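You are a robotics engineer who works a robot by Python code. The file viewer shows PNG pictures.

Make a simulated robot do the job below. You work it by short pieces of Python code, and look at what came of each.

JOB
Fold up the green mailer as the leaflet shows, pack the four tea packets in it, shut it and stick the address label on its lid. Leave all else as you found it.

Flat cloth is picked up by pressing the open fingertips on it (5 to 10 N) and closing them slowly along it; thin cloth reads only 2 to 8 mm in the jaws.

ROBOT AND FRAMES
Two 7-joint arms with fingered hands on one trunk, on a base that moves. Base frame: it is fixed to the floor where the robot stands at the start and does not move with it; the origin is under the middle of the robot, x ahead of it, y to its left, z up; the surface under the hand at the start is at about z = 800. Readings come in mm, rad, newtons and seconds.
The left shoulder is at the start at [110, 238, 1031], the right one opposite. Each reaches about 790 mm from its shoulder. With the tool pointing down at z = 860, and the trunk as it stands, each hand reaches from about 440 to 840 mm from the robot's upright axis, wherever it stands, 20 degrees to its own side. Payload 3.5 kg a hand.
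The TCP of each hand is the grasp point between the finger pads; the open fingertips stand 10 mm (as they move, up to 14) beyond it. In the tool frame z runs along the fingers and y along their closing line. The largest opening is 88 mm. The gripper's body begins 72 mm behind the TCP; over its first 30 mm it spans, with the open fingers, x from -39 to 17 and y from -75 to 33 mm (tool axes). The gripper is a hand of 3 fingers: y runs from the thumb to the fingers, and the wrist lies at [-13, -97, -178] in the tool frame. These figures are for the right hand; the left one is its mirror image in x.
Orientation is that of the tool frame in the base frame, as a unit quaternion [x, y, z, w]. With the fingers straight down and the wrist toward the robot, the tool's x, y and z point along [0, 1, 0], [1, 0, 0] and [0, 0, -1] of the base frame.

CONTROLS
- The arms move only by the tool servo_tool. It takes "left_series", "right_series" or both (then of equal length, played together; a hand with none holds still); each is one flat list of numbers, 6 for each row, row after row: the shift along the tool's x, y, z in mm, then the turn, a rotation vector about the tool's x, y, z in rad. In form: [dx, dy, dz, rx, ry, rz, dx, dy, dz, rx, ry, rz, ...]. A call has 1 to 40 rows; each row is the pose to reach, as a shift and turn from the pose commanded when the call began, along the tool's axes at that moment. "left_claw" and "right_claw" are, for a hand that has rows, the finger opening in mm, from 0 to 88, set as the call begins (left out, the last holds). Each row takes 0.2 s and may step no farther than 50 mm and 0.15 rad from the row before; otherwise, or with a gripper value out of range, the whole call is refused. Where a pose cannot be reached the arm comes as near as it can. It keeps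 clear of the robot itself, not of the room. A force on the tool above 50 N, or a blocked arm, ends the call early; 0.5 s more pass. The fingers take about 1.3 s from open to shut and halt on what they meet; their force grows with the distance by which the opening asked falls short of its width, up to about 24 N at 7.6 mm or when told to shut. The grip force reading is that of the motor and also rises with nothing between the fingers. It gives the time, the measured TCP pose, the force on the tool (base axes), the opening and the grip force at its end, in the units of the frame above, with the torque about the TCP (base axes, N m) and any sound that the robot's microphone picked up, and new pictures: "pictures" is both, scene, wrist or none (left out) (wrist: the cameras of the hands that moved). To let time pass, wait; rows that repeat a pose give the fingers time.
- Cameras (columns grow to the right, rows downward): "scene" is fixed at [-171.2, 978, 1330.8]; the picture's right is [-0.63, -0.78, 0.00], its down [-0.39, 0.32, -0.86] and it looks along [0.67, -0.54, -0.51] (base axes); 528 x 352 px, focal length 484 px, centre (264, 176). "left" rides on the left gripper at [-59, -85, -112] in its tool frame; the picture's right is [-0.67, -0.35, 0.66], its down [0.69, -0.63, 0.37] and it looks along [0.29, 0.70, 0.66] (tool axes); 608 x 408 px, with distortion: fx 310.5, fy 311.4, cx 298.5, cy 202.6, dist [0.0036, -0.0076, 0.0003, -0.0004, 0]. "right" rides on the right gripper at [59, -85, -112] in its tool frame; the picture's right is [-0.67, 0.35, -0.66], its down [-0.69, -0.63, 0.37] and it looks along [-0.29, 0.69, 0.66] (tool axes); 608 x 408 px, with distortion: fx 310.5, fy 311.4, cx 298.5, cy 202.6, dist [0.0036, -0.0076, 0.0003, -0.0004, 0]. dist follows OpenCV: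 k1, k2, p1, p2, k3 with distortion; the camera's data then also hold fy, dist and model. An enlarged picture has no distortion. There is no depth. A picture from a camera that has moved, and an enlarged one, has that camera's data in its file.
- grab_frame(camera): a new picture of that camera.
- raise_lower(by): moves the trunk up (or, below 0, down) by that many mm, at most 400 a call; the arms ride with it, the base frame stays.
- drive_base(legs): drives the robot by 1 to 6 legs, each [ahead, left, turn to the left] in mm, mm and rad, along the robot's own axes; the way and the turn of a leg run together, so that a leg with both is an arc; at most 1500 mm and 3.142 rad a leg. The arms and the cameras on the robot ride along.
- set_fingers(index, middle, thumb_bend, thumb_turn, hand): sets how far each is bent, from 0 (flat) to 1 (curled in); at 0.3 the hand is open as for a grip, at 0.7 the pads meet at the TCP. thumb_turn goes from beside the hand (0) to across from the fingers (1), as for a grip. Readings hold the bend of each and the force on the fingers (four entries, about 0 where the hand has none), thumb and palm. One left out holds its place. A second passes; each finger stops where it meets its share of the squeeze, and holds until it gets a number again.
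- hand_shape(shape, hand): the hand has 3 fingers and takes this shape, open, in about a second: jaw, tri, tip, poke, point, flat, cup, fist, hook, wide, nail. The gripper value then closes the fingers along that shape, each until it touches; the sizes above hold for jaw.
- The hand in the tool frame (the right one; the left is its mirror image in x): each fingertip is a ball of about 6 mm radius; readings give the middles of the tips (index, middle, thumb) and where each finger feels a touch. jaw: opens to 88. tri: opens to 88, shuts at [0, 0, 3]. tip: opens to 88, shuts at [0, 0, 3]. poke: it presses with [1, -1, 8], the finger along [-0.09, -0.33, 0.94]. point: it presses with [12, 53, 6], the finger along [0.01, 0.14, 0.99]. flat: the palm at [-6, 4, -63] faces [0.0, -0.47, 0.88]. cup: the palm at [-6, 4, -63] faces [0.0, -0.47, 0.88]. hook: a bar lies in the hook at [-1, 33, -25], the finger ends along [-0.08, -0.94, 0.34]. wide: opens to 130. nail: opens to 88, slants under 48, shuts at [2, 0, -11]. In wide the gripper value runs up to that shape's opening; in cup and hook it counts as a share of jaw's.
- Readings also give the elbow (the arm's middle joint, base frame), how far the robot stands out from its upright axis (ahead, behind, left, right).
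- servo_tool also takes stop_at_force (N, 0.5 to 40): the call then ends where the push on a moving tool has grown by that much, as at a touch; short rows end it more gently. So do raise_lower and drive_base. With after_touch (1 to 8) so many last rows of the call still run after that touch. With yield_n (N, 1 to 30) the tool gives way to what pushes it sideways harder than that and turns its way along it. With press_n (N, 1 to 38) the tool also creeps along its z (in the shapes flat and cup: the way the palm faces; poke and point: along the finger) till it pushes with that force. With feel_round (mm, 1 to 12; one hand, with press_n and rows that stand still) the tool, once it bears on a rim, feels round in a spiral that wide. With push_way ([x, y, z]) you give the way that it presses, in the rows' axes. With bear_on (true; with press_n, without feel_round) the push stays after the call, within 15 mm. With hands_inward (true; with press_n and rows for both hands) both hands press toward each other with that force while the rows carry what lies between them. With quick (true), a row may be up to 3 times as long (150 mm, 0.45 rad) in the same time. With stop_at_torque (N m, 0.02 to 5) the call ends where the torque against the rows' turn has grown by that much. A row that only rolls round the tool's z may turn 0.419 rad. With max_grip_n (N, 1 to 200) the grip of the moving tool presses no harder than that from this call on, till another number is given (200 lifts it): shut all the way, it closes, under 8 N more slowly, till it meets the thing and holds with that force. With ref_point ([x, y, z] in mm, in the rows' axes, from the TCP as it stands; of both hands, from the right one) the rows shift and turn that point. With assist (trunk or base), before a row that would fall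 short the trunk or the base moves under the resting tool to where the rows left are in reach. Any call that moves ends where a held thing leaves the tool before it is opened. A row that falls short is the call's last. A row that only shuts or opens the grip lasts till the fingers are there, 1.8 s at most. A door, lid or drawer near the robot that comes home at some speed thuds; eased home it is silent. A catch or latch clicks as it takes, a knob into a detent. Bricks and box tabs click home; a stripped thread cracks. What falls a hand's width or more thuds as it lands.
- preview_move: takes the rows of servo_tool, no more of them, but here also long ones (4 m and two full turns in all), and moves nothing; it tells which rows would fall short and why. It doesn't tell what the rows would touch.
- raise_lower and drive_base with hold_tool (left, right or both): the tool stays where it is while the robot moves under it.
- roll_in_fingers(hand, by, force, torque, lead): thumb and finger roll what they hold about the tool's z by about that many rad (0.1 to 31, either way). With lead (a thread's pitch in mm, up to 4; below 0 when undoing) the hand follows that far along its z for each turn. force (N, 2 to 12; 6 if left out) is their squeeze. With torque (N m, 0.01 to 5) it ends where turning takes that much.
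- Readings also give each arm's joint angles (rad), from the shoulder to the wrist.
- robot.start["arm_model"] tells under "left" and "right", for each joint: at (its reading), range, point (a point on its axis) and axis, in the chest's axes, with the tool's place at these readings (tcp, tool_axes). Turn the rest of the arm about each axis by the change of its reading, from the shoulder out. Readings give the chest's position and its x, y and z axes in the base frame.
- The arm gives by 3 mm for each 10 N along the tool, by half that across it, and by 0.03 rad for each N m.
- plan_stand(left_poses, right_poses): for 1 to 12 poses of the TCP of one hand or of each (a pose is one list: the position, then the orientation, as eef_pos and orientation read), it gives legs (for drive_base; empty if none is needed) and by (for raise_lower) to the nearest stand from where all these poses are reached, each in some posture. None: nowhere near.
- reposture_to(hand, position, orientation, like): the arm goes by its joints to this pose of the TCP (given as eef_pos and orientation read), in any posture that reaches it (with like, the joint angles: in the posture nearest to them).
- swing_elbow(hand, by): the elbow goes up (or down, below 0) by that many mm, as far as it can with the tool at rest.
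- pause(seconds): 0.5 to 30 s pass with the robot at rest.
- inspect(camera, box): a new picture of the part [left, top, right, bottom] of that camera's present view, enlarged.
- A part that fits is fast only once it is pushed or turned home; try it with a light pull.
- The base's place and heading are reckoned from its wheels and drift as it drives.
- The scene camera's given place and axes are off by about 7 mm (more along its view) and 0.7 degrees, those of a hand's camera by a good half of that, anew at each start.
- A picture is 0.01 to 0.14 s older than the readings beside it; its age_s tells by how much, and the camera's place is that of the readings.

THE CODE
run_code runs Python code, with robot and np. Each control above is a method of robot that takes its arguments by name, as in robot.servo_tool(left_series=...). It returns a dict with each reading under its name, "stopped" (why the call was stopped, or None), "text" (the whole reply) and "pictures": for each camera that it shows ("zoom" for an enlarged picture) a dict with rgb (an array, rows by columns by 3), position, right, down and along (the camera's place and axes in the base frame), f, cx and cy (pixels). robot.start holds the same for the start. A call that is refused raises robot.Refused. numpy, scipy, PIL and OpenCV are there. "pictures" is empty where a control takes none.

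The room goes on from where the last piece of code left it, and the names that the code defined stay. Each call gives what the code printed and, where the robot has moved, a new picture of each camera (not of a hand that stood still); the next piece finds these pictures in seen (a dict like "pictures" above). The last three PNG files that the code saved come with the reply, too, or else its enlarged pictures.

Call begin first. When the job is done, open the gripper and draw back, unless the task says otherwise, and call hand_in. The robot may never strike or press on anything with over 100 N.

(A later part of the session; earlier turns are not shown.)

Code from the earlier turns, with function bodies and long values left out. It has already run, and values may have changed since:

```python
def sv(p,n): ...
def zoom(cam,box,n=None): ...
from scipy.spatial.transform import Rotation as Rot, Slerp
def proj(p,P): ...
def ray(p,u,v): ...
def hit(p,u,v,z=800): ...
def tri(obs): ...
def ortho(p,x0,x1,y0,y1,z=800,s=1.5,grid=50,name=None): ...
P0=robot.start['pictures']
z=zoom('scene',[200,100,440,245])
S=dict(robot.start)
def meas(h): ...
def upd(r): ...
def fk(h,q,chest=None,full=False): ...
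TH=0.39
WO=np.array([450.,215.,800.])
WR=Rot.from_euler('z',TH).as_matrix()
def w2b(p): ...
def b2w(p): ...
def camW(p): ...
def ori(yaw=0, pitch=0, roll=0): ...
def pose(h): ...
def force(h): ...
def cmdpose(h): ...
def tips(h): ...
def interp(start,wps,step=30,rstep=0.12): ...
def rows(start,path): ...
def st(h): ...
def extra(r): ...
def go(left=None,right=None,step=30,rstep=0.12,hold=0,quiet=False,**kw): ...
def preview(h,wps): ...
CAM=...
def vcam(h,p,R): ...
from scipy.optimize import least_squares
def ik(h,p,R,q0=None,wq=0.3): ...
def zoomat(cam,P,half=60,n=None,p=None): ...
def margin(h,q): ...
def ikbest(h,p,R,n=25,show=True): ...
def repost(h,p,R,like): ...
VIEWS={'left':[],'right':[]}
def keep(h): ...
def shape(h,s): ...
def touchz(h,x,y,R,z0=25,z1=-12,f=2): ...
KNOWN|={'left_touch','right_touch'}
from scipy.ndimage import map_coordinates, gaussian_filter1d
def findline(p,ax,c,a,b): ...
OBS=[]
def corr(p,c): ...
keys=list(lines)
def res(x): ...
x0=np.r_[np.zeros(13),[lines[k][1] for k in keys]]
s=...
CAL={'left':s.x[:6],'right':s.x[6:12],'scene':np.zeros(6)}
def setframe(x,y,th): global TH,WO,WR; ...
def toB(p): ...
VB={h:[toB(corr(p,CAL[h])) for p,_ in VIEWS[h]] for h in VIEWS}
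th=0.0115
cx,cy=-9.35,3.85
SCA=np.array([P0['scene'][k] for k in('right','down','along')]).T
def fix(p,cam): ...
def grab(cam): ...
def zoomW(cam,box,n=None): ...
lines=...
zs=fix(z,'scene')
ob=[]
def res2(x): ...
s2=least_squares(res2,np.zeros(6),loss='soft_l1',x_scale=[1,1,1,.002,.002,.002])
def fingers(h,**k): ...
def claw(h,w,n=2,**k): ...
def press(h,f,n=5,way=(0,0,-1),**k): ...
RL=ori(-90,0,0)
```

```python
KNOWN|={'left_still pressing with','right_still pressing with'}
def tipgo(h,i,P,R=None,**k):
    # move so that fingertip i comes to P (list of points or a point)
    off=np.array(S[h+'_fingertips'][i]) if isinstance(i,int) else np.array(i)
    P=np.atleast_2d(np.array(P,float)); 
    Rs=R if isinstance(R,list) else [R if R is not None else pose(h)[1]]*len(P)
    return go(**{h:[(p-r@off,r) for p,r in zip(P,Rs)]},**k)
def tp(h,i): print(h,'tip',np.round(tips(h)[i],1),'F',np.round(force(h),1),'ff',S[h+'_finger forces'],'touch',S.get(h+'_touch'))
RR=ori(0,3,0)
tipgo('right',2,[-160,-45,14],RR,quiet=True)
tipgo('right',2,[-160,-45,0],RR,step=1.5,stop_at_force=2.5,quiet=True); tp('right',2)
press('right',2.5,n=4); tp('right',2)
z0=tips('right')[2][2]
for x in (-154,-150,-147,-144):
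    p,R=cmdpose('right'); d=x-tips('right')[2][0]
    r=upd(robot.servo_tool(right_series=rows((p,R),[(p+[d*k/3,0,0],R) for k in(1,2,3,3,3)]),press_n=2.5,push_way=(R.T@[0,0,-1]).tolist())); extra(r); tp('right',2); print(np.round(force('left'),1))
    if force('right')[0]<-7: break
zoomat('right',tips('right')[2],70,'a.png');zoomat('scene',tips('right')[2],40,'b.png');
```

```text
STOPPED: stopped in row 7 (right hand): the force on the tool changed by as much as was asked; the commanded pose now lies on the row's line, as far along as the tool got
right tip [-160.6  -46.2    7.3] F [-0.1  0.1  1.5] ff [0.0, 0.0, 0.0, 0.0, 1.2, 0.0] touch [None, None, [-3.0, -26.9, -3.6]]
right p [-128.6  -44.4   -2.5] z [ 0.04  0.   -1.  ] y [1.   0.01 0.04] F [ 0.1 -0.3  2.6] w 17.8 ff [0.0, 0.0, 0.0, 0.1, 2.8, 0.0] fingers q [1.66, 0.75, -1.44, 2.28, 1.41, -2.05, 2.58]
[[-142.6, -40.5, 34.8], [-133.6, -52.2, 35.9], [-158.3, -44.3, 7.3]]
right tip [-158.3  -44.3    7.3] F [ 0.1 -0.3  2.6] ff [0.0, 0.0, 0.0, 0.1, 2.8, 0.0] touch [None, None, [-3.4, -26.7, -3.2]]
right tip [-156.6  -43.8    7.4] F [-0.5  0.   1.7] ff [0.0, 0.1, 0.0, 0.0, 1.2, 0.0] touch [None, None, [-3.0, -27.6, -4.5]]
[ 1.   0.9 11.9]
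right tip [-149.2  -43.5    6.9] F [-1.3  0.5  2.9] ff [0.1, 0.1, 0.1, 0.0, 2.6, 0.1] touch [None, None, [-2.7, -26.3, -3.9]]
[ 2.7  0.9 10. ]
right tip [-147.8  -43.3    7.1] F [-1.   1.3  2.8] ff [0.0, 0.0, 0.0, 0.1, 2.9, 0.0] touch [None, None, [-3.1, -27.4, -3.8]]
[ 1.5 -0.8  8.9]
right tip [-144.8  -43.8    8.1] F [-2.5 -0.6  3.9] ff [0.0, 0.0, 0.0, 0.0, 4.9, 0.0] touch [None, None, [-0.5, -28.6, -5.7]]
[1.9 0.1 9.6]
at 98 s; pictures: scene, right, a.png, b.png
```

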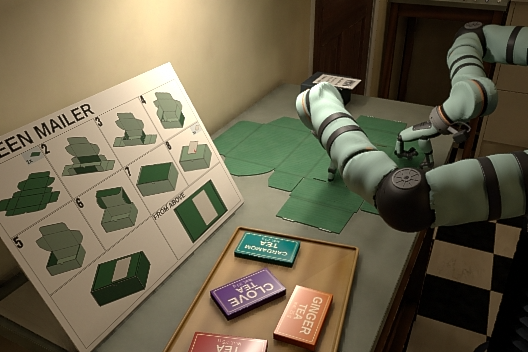

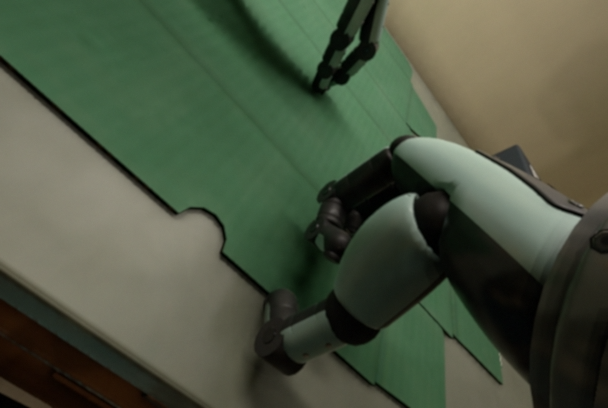

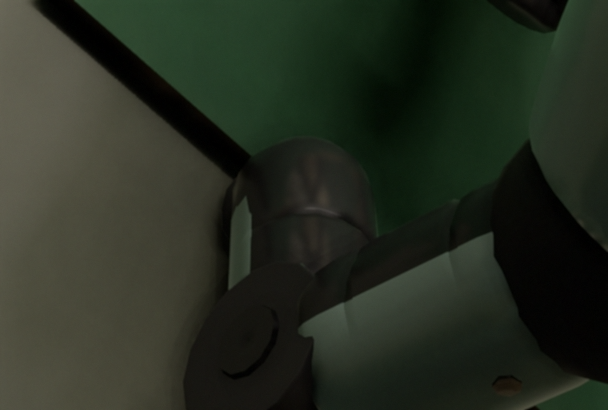

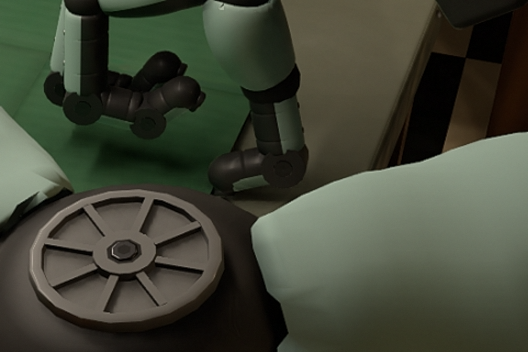

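```python
tipgo('right',2,[[-158,-45,12],[-160,-45,50]],RR,quiet=True)
go(right=([-190,-55,55],ori(12,-6,0)))
shape('right','point'); claw('right',S['right_gripper_width'],3) if False else None
upd(robot.pause(seconds=0.6)); print(S['right_fingertips'])
RR=ori(12,-6,0)
tipgo('right',0,[[-156,-35,40],[-156,-35,14]],RR)
tipgo('right',0,[-156,-35,0],RR,step=1.5,stop_at_force=2,quiet=True); tp('right',0)
zoomat('right',tips('right')[0],50,'a.png');zoomat('scene',tips('right')[0],30,'b.png');
```

```text
right p [-191.6  -54.9   57.1] z [-0.09 -0.02 -1.  ] y [ 0.97  0.21 -0.09] F [0.7 0.2 0.2] w 18.0 ff [0.1, 0.1, 0.0, 0.0, 0.1, 0.0] fingers q [1.78, 0.87, -1.3, 2.47, 1.7, -1.96, 2.42]
right point [[10.4, 53.8, -0.9], [-8.1, -5.8, -42.6], [17.1, 27.3, -22.9]] [0.27, 0.96, 1.0, 0.57]
[[11.2, 52.0, -0.4], [-8.0, -6.4, -47.7], [15.4, 26.0, -23.3]]
right p [-205.2  -56.9   18.8] z [-0.1  -0.02 -0.99] y [ 0.97  0.21 -0.11] F [-0.3 -0.4  0.1] w 80.7 ff [0.0, 0.1, 0.0, 0.0, 0.1, 0.0] point q [1.7, 0.82, -1.37, 2.51, 1.6, -2.0, 2.48]
STOPPED: stopped in row 8 (right hand): the force on the tool changed by as much as was asked; the commanded pose now lies on the row's line, as far along as the tool got
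right tip [-156.2  -33.6    4. ] F [0.1 0.3 1.2] ff [1.0, 0.0, 0.0, 0.0, 0.0, 0.0] touch [[12.9, 52.6, 4.3], None, None]
at 108 s; pictures: scene, right, a.png, b.png
```

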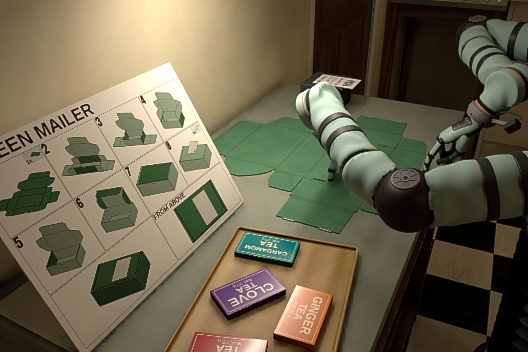

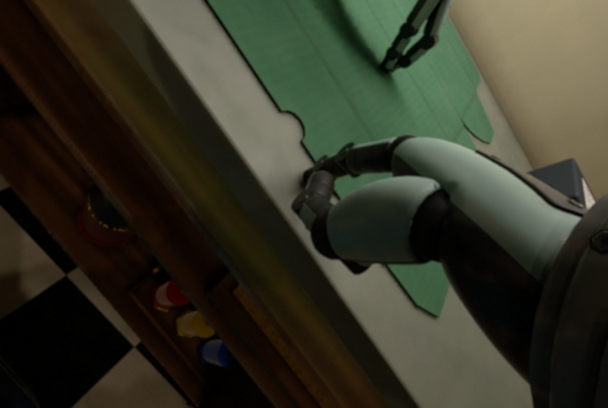

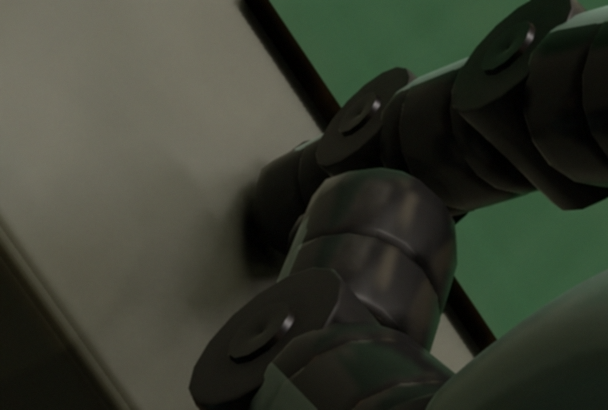

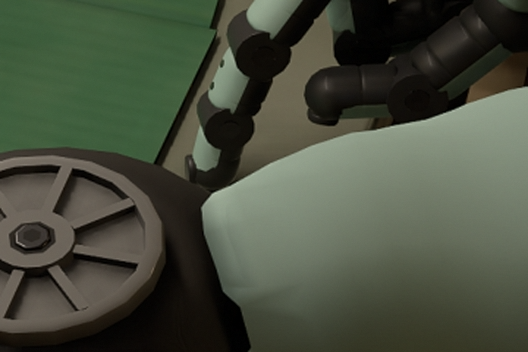

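```python
def rel(h,ds,f=None,way=None,dR=None,**k):
    p,R=pose(h); se=rows((p,R),[(p+np.array(d,float),R) for d in ds])
    if f: k.update(press_n=f,push_way=(R.T@(np.array(way,float)/np.linalg.norm(way))).tolist())
    r=upd(robot.servo_tool(**{h+'_series':se},**k)); extra(r); return r
rel('right',[[0,0,0.4]]); tp('right',0)
rel('right',[[1.5*i,0,0] for i in range(1,9)],stop_at_force=2); tp('right',0)
rel('right',[[0,0,0]]*5,4,[1,0,0]); tp('right',0)
rel('right',[[0.05*i,0,1.5*i] for i in range(1,9)],4,[1,0,0]); tp('right',0)
zoomat('right',tips('right')[0],70,'a.png');zoomat('scene',tips('right')[0],30,'b.png');
```

```text
right tip [-156.1  -34.1    5.5] F [ 0.7 -0.3  0.5] ff [0.0, 0.1, 0.0, 0.0, 0.0, 0.1] touch [[12.9, 52.6, 4.3], None, None]
STOPPED: stopped in row 8 (right hand): the force on the tool changed by as much as was asked; the commanded pose now lies on the row's line, as far along as the tool got
right tip [-146.8  -33.6    4.6] F [-0.2  0.1  0.2] ff [1.3, 0.0, 0.0, 0.0, 0.1, 0.1] touch [[10.3, 56.7, 3.1], None, None]
right tip [-147.   -32.7    4.4] F [-3.7  0.9  1.8] ff [3.9, 0.0, 0.0, 0.0, 0.0, 0.1] touch [[9.2, 56.6, 2.9], None, None]
right tip [-143.5  -34.8   17.3] F [0.3 0.5 0. ] ff [0.0, 0.1, 0.1, 0.0, 0.0, 0.1] touch [[9.2, 56.6, 2.9], None, None]
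at 116 s; pictures: scene, right, a.png, b.png
```

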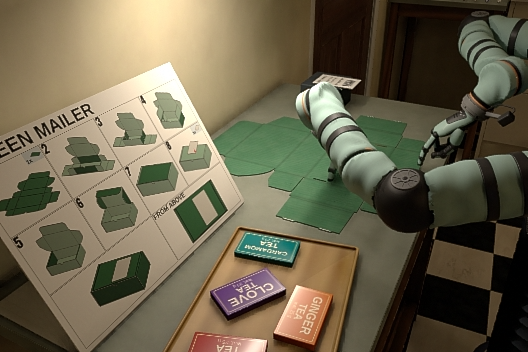

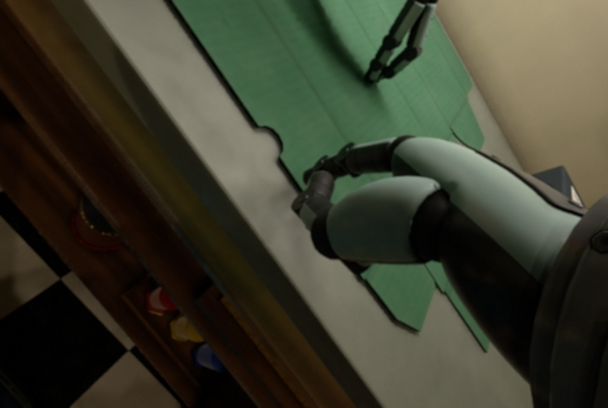

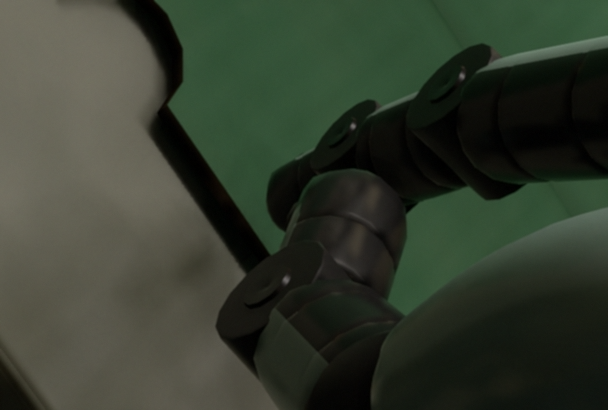

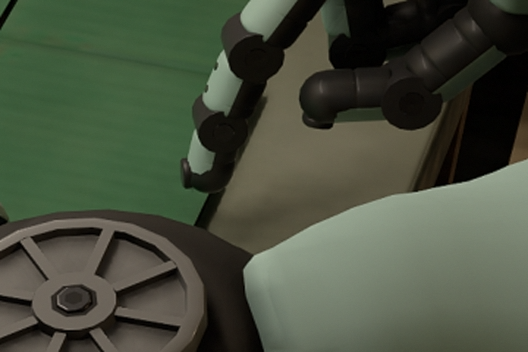

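```python
RR=ori(75,-6,0)
tipgo('right',0,[[-156,-35,30],[-156,-35,30],[-156,-35,12]],[pose('right')[1],RR,RR])
tipgo('right',0,[-156,-35,0],RR,step=1.5,stop_at_force=2,quiet=True); tp('right',0)
rel('right',[[1.5*i,0,0] for i in range(1,9)],stop_at_force=3); tp('right',0)
rel('right',[[0,0,0]]*5,6,[1,0,0]); tp('right',0)
zoomat('right',tips('right')[0],50,'a.png')
for i in range(3):
    rel('right',[[0,0,1],[0,0,2],[0,0,2]],6,[1,0,0]); tp('right',0)
    if force('right')[0]>-2: break
zoomat('right',tips('right')[0],50,'b.png');
```

```text
right p [-156.5  -88.5   16.5] z [-0.03 -0.1  -0.99] y [ 0.26  0.96 -0.11] F [ 0.  -0.4 -0.2] w 0.1 ff [0.1, 0.0, 0.0, 0.1, 0.1, 0.1] point q [1.32, 1.07, -0.98, 2.24, 1.76, -1.34, 0.49]
STOPPED: stopped in row 7 (right hand): the force on the tool changed by as much as was asked; the commanded pose now lies on the row's line, as far along as the tool got
right tip [-156.1  -34.7    5.1] F [-0.4 -0.2  1.4] ff [0.9, 0.0, 0.1, 0.0, 0.0, 0.1] touch [[10.0, 53.3, 3.9], None, None]
right tip [-145.5  -36.4    5.5] F [-1.8  0.4  0.4] ff [2.5, 0.0, 0.1, 0.1, 0.1, 0.1] touch [[9.0, 52.6, 2.8], None, None]
right tip [-144.5  -36.1    5.5] F [-4.  -0.5 -0.7] ff [4.4, 0.1, 0.1, 0.1, 0.1, 0.0] touch [[8.2, 58.3, -0.2], None, None]
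right tip [-145.4  -37.     6.8] F [-4.9 -1.4  0.5] ff [5.4, 0.0, 0.0, 0.0, 0.1, 0.1] touch [[9.5, 56.8, 1.3], None, None]
right tip [-143.1  -36.6    8.9] F [-4.8 -1.3 -1. ] ff [4.8, 0.0, 0.0, 0.1, 0.0, 0.1] touch [[7.5, 57.8, 2.9], None, None]
right tip [-143.7  -35.8   11.3] F [-5.6  0.  -0.2] ff [6.7, 0.0, 0.0, 0.0, 0.0, 0.0] touch [[9.2, 56.9, 4.6], None, None]
at 129 s; pictures: scene, right, a.png, b.png
```

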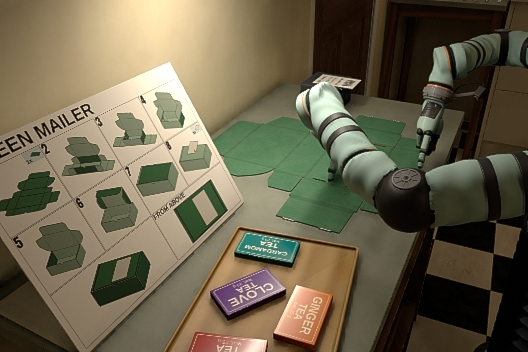

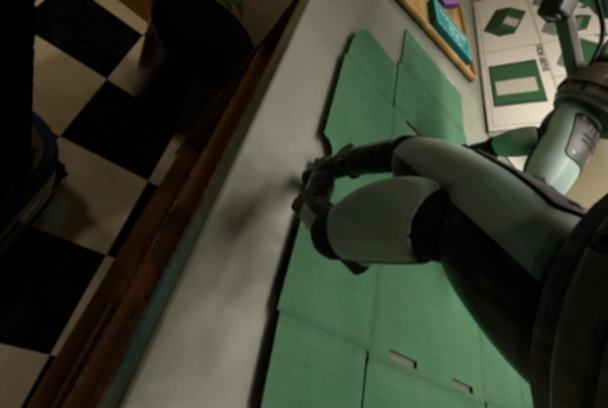

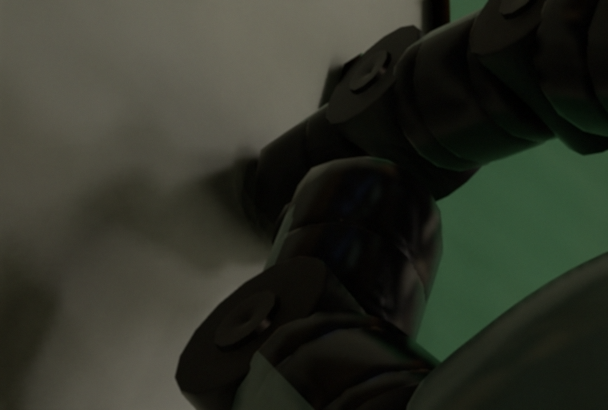

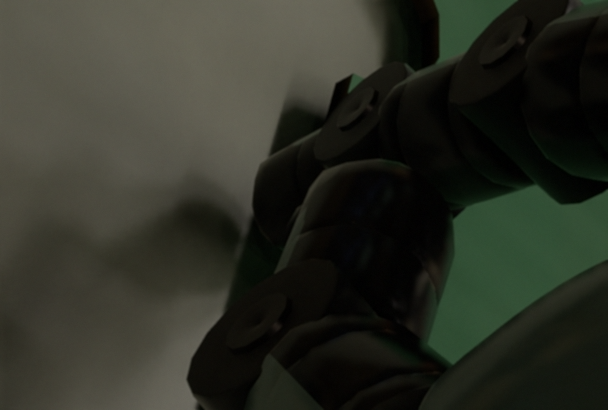

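```python
def arcpush(h,i,c,out,a1,f=5,seg=10,dstep=2.5,minf=1.5):
    # c: point on crease, out: horizontal unit vector pointing out along the flat panel
    out=np.array(out,float);c=np.array(c,float);up=np.array([0,0,1.])
    while True:
        d=tips(h)[i]-c; a=np.degrees(np.arctan2(d@up,d@out)); r=np.hypot(d@up,d@out)
        if a>a1-2: break
        b=min(a+seg,a1); n=max(2,int(np.ceil((b-a)/dstep)))
        e=lambda t:out*np.cos(np.radians(t))+up*np.sin(np.radians(t))
        ds=[r*(e(a+(b-a)*k/n)-e(a)) for k in range(1,n+1)]
        rel(h,ds,f,-e((a+b)/2))
        d=tips(h)[i]-c; a=np.degrees(np.arctan2(d@up,d@out)); F=force(h)
        print('a %.1f r %.1f Frad %.1f Ftan %.1f'%(a,np.hypot(d@up,d@out),F@e(a),F@e(a+90)),np.round(tips(h)[i],1),S[h+'_finger forces'][i])
        if F@e(a)<minf and S[h+'_finger forces'][i]<minf: print('lost'); break
arcpush('right',0,[-69,0,2],[-1,0,0],50,f=5,seg=8,dstep=2)
zoomat('right',tips('right')[0],90,'a.png');zoomat('scene',tips('right')[0],60,'b.png');
```

```text
a 15.6 r 72.1 Frad 0.6 Ftan 0.0 [-138.4  -34.8   21.3] 0.1
lost
at 132 s; pictures: scene, right, a.png, b.png
```

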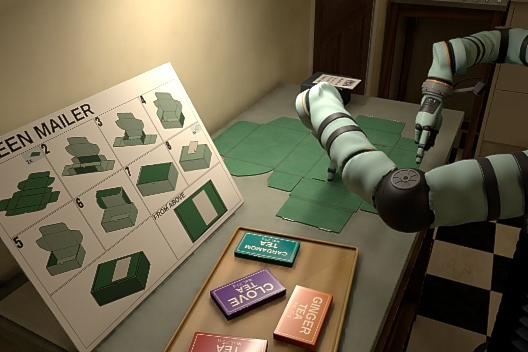

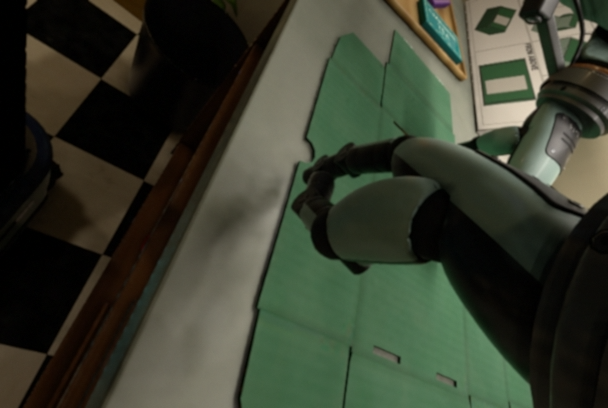

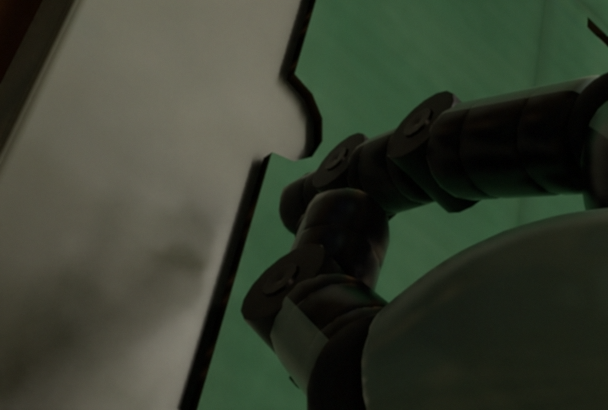

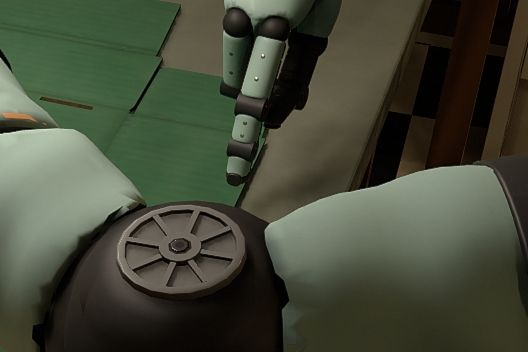

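```python
RR=ori(118,-8,0)
tipgo('right',0,[[-157,-40,30],[-157,-40,30],[-157,-40,12]],[pose('right')[1],RR,RR])
tipgo('right',0,[-157,-40,0],RR,step=1.5,stop_at_force=2,quiet=True); tp('right',0)
rel('right',[[1.5*i,0,0] for i in range(1,11)],stop_at_force=3); tp('right',0)
rel('right',[[0,0,0]]*5,7,[1,0,0]); tp('right',0); print(S['right_fingertips'])
zoomat('right',tips('right')[0],70,'a.png')
for i in range(4):
    rel('right',[[0,0,1],[0,0,2],[0,0,2]],7,[1,0,0]); tp('right',0)
    if force('right')[0]>-2: break
zoomat('right',tips('right')[0],70,'b.png');zoomat('scene',tips('right')[0],30,'c.png');
```

```text
right p [-120.8  -81.2   19.3] z [ 0.07 -0.12 -0.99] y [-0.47  0.87 -0.14] F [-0.5  0.4 -0.2] w 0.0 ff [0.0, 0.0, 0.0, 0.0, 0.1, 0.0] point q [1.42, 0.88, -0.98, 1.86, 2.27, -1.65, -0.37]
STOPPED: stopped in row 7 (right hand): the force on the tool changed by as much as was asked; the commanded pose now lies on the row's line, as far along as the tool got
right tip [-157.3  -38.6    3.6] F [-0.4 -0.   0.7] ff [0.7, 0.0, 0.1, 0.0, 0.0, 0.0] touch [[10.9, 55.6, 3.7], None, None]
right tip [-143.3  -40.5    6.1] F [-1.3 -0.3  0.5] ff [2.0, 0.0, 0.1, 0.0, 0.0, 0.0] touch [[9.2, 52.2, 2.3], None, None]
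right tip [-139.4  -38.4    4.1] F [-4.8 -1.2  1.9] ff [5.0, 0.1, 0.1, 0.1, 0.0, 0.0] touch [[10.3, 53.5, 2.1], None, None]
[[11.5, 55.0, 0.6], [-8.0, -6.4, -47.7], [14.7, 26.2, -22.3]]
right tip [-139.   -40.4    5.4] F [-3.6  0.1  1.1] ff [6.2, 0.0, 0.0, 0.0, 0.0, 0.0] touch [[10.2, 55.4, 3.9], None, None]
right tip [-132.4  -40.9    8. ] F [ 0.  -0.2  1.5] ff [1.5, 0.0, 0.0, 0.1, 0.1, 0.1] touch [[10.5, 52.9, 6.2], None, None]
at 145 s; pictures: scene, right, a.png, b.png, c.png
```

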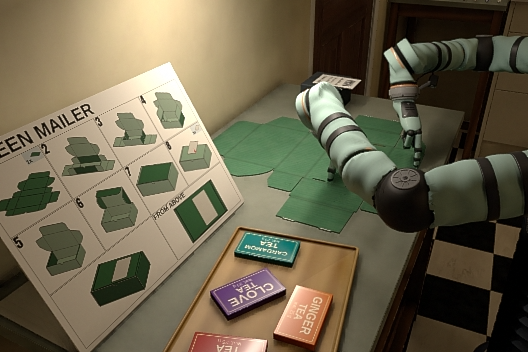

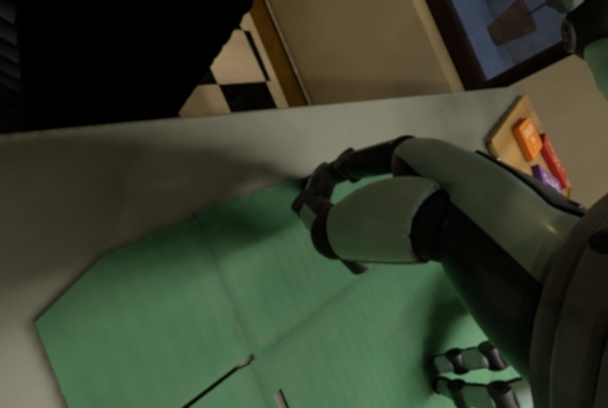

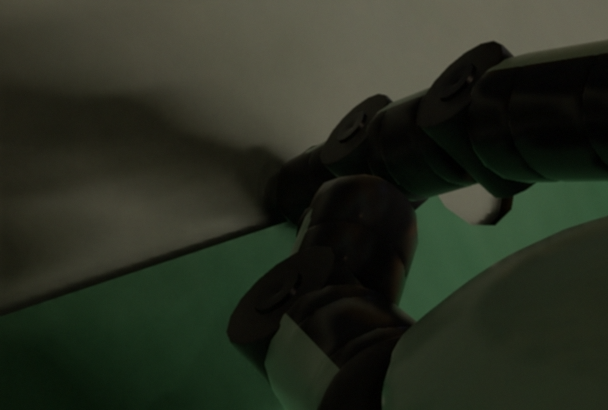

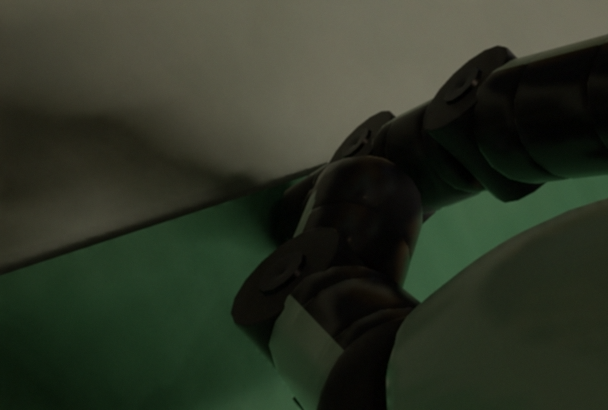

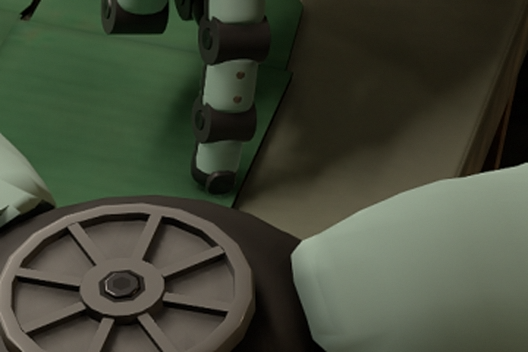

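```python
tipgo('right',0,[-140,-45,60],quiet=True)
go(right=([-70,-170,110],ori(40,0,0)))
Rr=grab('right'); L=grab('left')
ortho(Rr,-220,360,-290,290,z=3,s=1.6,name='a.png',grid=20)
ortho(L,-220,360,-290,290,z=3,s=1.6,name='b.png',grid=20); st('left'); print(tips('left'))
```

```text
right p [ -68.9 -169.4  110.9] z [-0.  0. -1.] y [0.76 0.65 0.  ] F [-0.3  0.3  0.9] w 0.0 ff [0.1, 0.0, 0.1, 0.0, 0.0, 0.0] point q [1.47, 1.37, -0.92, 2.15, 1.79, -1.27, 0.83]
left p [15.6 49.3 12.2] z [-0.   -0.02 -1.  ] y [-0.   -1.    0.02] F [ 0.5  0.3 11.6] w 80.9 ff [0.0, 11.0, 0.0, 0.0, 0.2, 0.0] jaw q [1.4, 0.76, -0.87, 1.38, 2.13, -1.45, -0.37]
[[10.69056664  1.77925053 10.26960539]
 [24.68843886 -0.74810775  9.51991651]
 [15.57158188 99.88747996  9.86834712]]
at 151 s; pictures: scene, right, a.png, b.png
```

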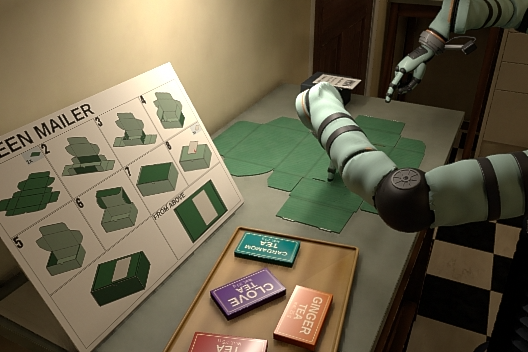

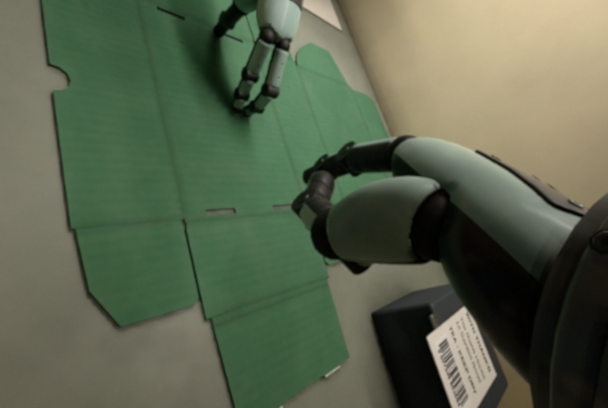

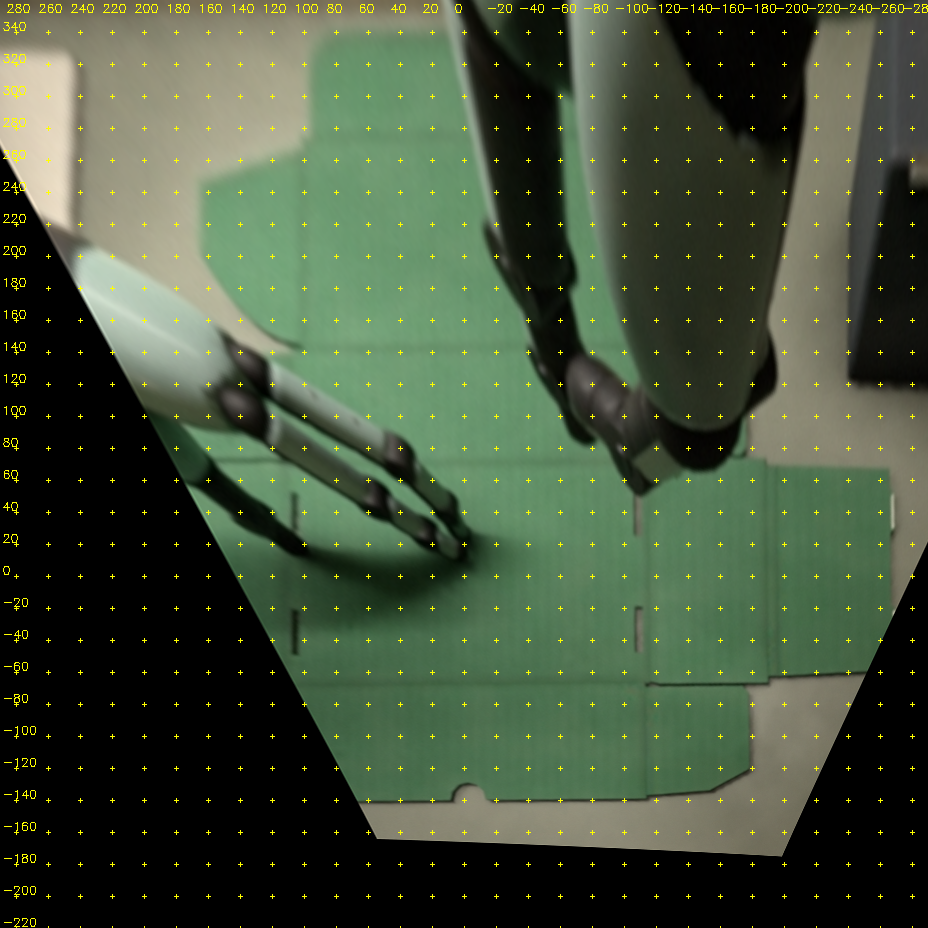

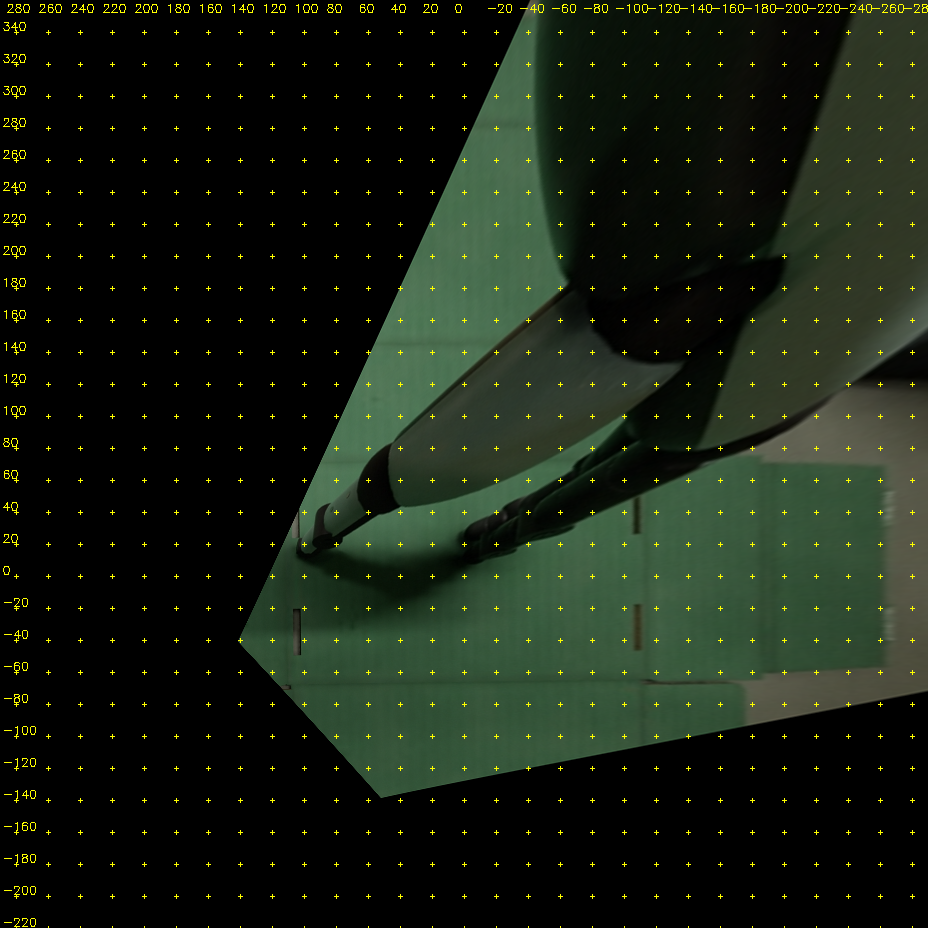

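```python
go(right=([-130,-150,110],ori(55,0,0)))
Rr=grab('right')
ortho(Rr,-260,60,-290,290,z=0,s=2,name='a.png',grid=20);
ortho(camW(VB['right'][1]),-260,60,-290,290,z=0,s=2,name='b.png',grid=20);
```

```text
right p [-129.6 -150.   111. ] z [ 0.01 -0.   -1.  ] y [0.58 0.82 0.  ] F [-0.9  0.1 -0.8] w 0.0 ff [0.0, 0.0, 0.0, 0.1, 0.1, 0.0] point q [1.43, 1.42, -0.87, 2.31, 1.88, -1.21, 0.65]
at 154 s; pictures: scene, right, a.png, b.png
```

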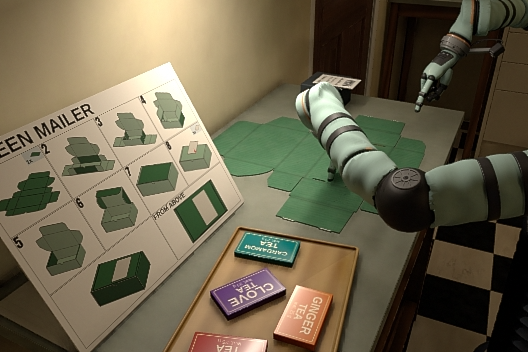

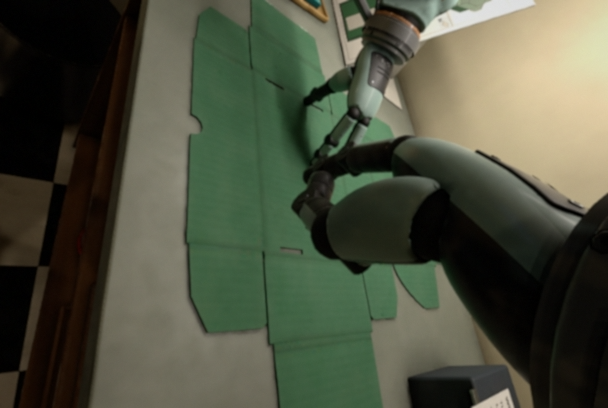

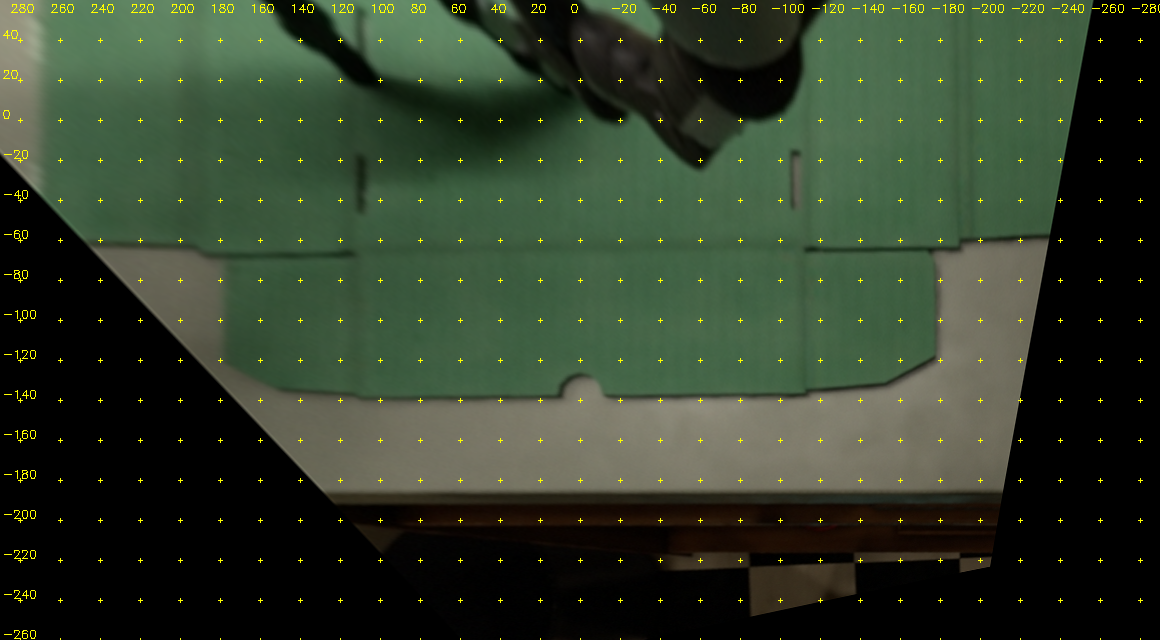

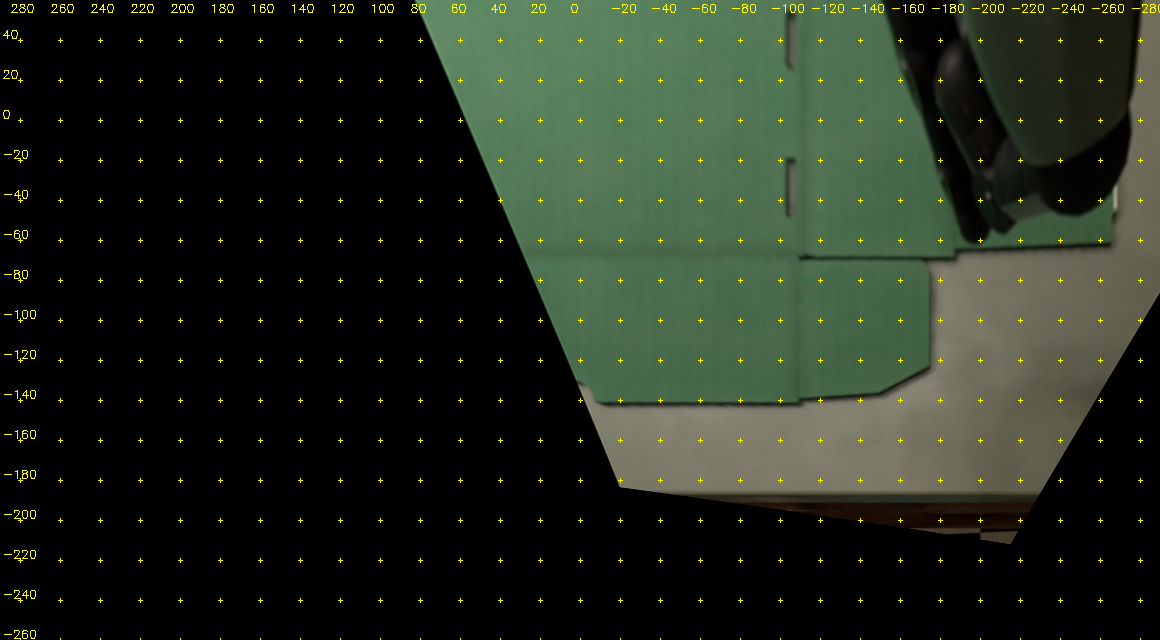

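```python
go(right=([-130,-200,130],ori(40,0,0)),quiet=True)
RL=ori(-90,-2.0,0)
go(left=[([15,50,22],RL),([-5,50,22],RL),([-5,50,15],RL)],quiet=True)
press('left',12,n=8); print(S['left_finger forces'])
r=rel('left',[[-4*i,0,0] for i in range(1,19)]+[[-72,0,0]]*2,12,[0,0,-1],bear_on=True); st('left')
Rr=grab('right'); ortho(Rr,-260,300,-290,290,z=3,s=1.6,name='a.png',grid=20);
```

```text
left p [-5.7 50.3 15.2] z [ 0.    0.03 -1.  ] y [ 0.   -1.   -0.03] F [-1.3  3.8 13.3] w 81.1 ff [0.1, 12.9, 0.0, 0.0, 0.0, 0.1] jaw q [1.4, 0.8, -0.9, 1.49, 2.1, -1.46, -0.26]
[[-10.5, 2.9, 10.8], [3.6, 0.9, 10.4], [-5.8, 100.9, 15.4]]
[0.1, 12.9, 0.0, 0.0, 0.0, 0.1]
left p [-76.7  50.5  13.2] z [ 0.    0.03 -1.  ] y [ 0.01 -1.   -0.03] F [ 4.7  1.7 12. ] w 79.7 ff [0.0, 11.8, 0.0, 0.0, 0.0, 0.1] jaw q [1.32, 0.92, -0.91, 1.85, 1.99, -1.36, -0.06]
at 165 s; pictures: scene, right, left, a.png
```

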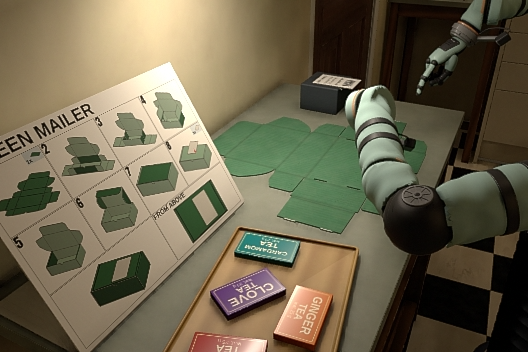

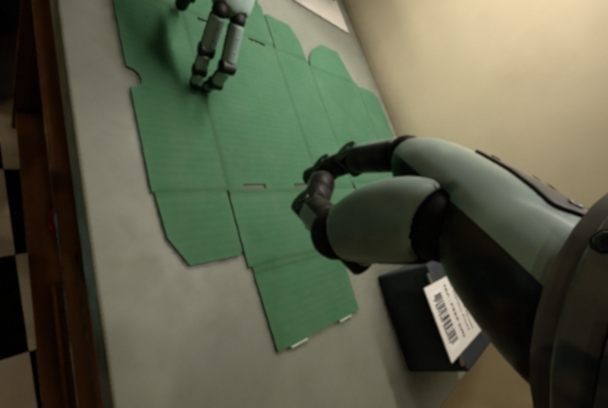

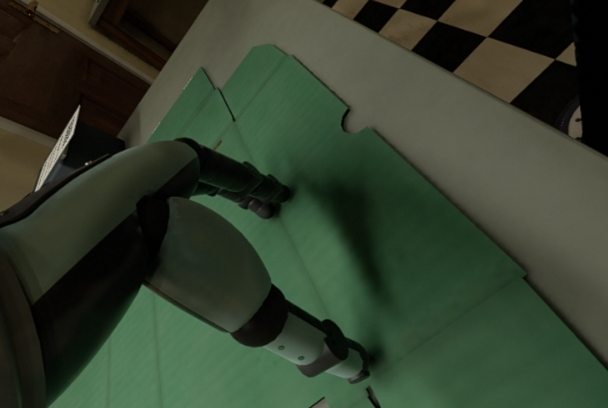

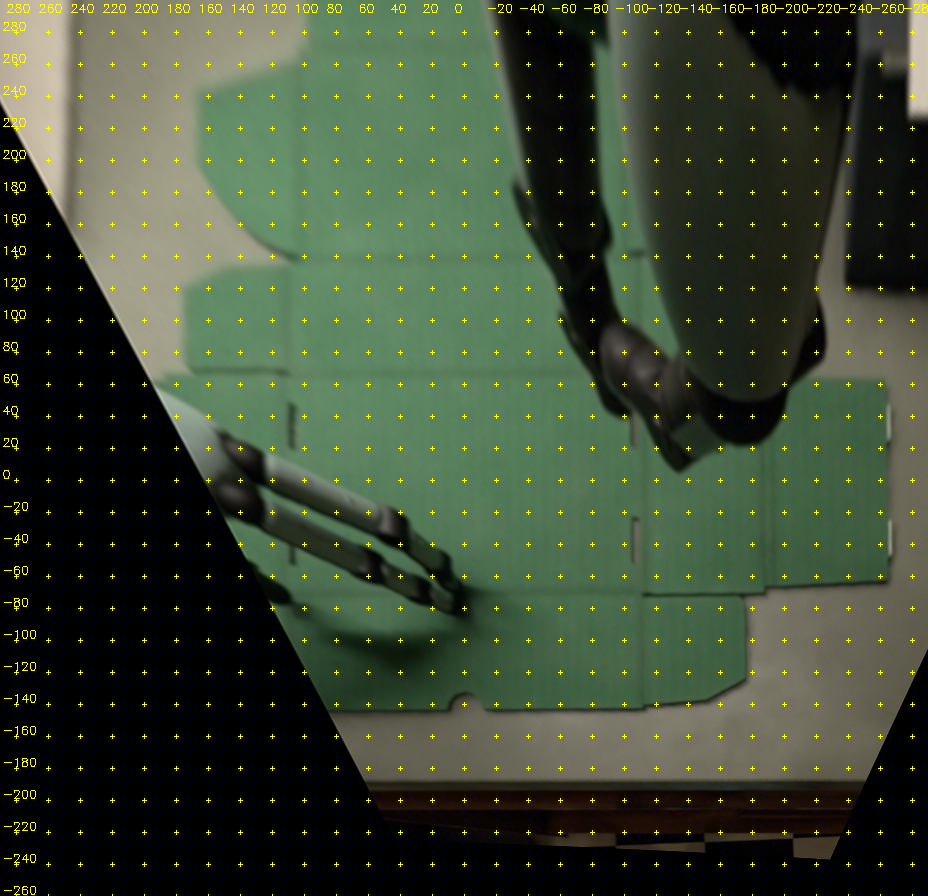

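```python
go(left=([-60,90,70],RL),quiet=True)
shape('left','point'); upd(robot.pause(seconds=0.6))
RL=ori(-60,6,0); RR=ori(60,6,0)
def tip2(PL,PR,RL,RR,iL=0,iR=0,**k):
    oL=np.array(S['left_fingertips'][iL]);oR=np.array(S['right_fingertips'][iR])
    return go(left=[(np.array(p)-RL@oL,RL) for p in np.atleast_2d(PL)],right=[(np.array(p)-RR@oR,RR) for p in np.atleast_2d(PR)],**k)
def rel2(dL,dR,f=None,way=(0,0,-1),**k):
    a={}
    for h,ds in(('left',dL),('right',dR)):
        p,R=pose(h); a[h+'_series']=rows((p,R),[(p+np.array(d,float),R) for d in ds])
    if f: k.update(press_n=f,push_way=(R.T@np.array(way,float)).tolist())
    r=upd(robot.servo_tool(**a,**k)); extra(r); return r
tip2([[0,70,50],[0,70,12]],[[0,-70,50],[0,-70,12]],RL,RR)
rel2([[0,0,0]]*8,[[0,0,0]]*8,7); tp('left',0);tp('right',0); print(np.round(tips('left'),1))
d=[[-4*i,0,0] for i in range(1,9)]
rel2(d,d,7); tp('left',0);tp('right',0)
Rr=grab('right'); ortho(Rr,-260,300,-290,290,z=3,s=1.6,name='a.png',grid=20);
```

```text
left point [[-11.6, 56.0, -2.3], [7.9, -6.9, -43.3], [-15.8, 27.9, -22.9]] [0.26, 0.96, 0.99, 0.6]
left p [-17.  118.4   6.6] z [ 0.05 -0.09 -0.99] y [ 0.5  -0.86  0.11] F [ 0.7 -0.9 -0.9] w 0.2 ff [0.0, 0.0, 0.1, 0.0, 0.0, 0.0] point q [1.15, 1.11, -0.82, 1.88, 1.7, -1.05, 0.18]
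right p [ -17.  -122.7    7.7] z [ 0.05  0.09 -0.99] y [0.5  0.86 0.11] F [-1.   0.1  0.7] w 0.0 ff [0.0, 0.1, 0.0, 0.0, 0.0, 0.0] point q [1.25, 1.08, -0.92, 1.84, 1.71, -1.01, 0.17]
left tip [-0.7 67.7  6.2] F [-0.5  1.7  7.7] ff [7.9, 0.1, 0.0, 0.0, 0.0, 0.1] touch [[-11.8, 53.9, 3.0], None, None]
right tip [ -1.4 -70.3   5.4] F [ 0.5 -1.4  6.4] ff [6.7, 0.0, 0.0, 0.0, 0.0, 0.0] touch [[12.2, 53.9, 2.7], None, None]
[[ -0.7  67.7   6.2]
 [-16.3 134.   45.2]
 [-18.1  92.4  23.9]]
left tip [-32.3  68.2   6. ] F [2.1 0.4 7.1] ff [7.2, 0.0, 0.1, 0.0, 0.0, 0.0] touch [[-12.9, 53.0, 4.0], None, None]
right tip [-33.  -69.8   6.1] F [ 3.1 -0.2  7.7] ff [7.7, 0.0, 0.1, 0.0, 0.0, 0.1] touch [[13.7, 53.9, 3.4], None, None]
at 177 s; pictures: scene, right, left, a.png
```

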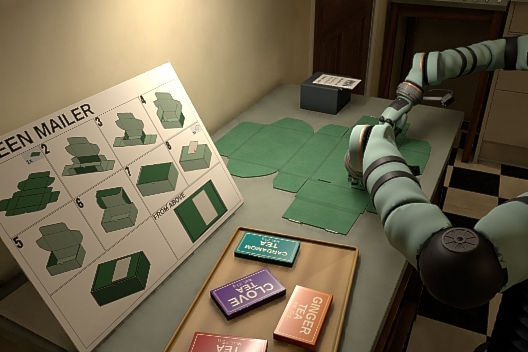

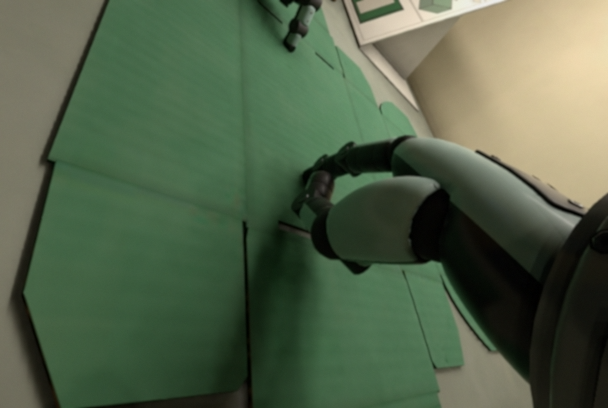

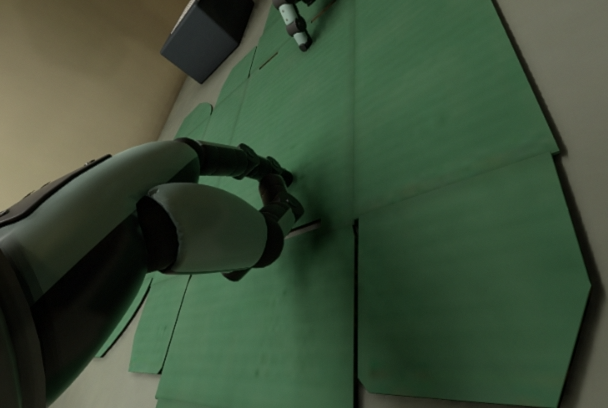

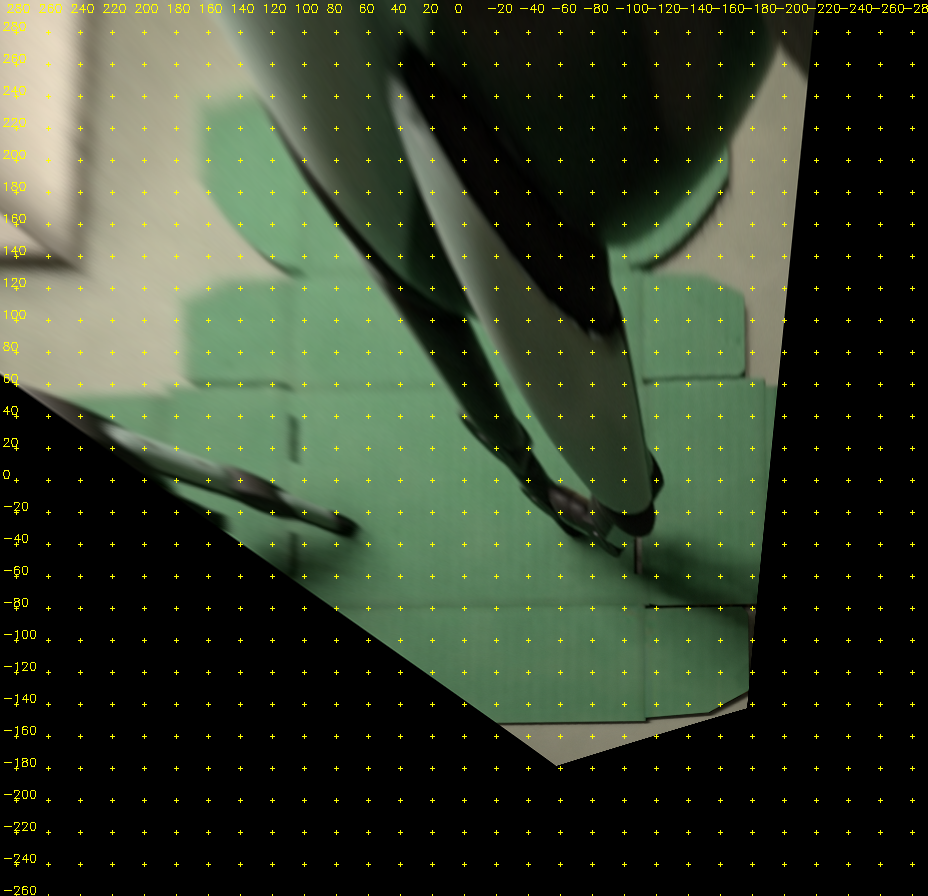

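```python
zoom('left',[480,100,608,260],'a.png'); zoom('right',[0,100,150,260],'b.png'); zoom('left',[80,250,230,400],'c.png'); print(S['left_fingertips'],S['right_fingertips'])
```

```text
[[-11.7, 53.5, 0.1], [8.0, -5.7, -48.1], [-14.5, 26.5, -22.6]] [[11.9, 53.0, 0.0], [-8.0, -6.4, -47.7], [14.7, 26.2, -22.3]]
at 177 s; pictures: a.png, b.png, c.png
```

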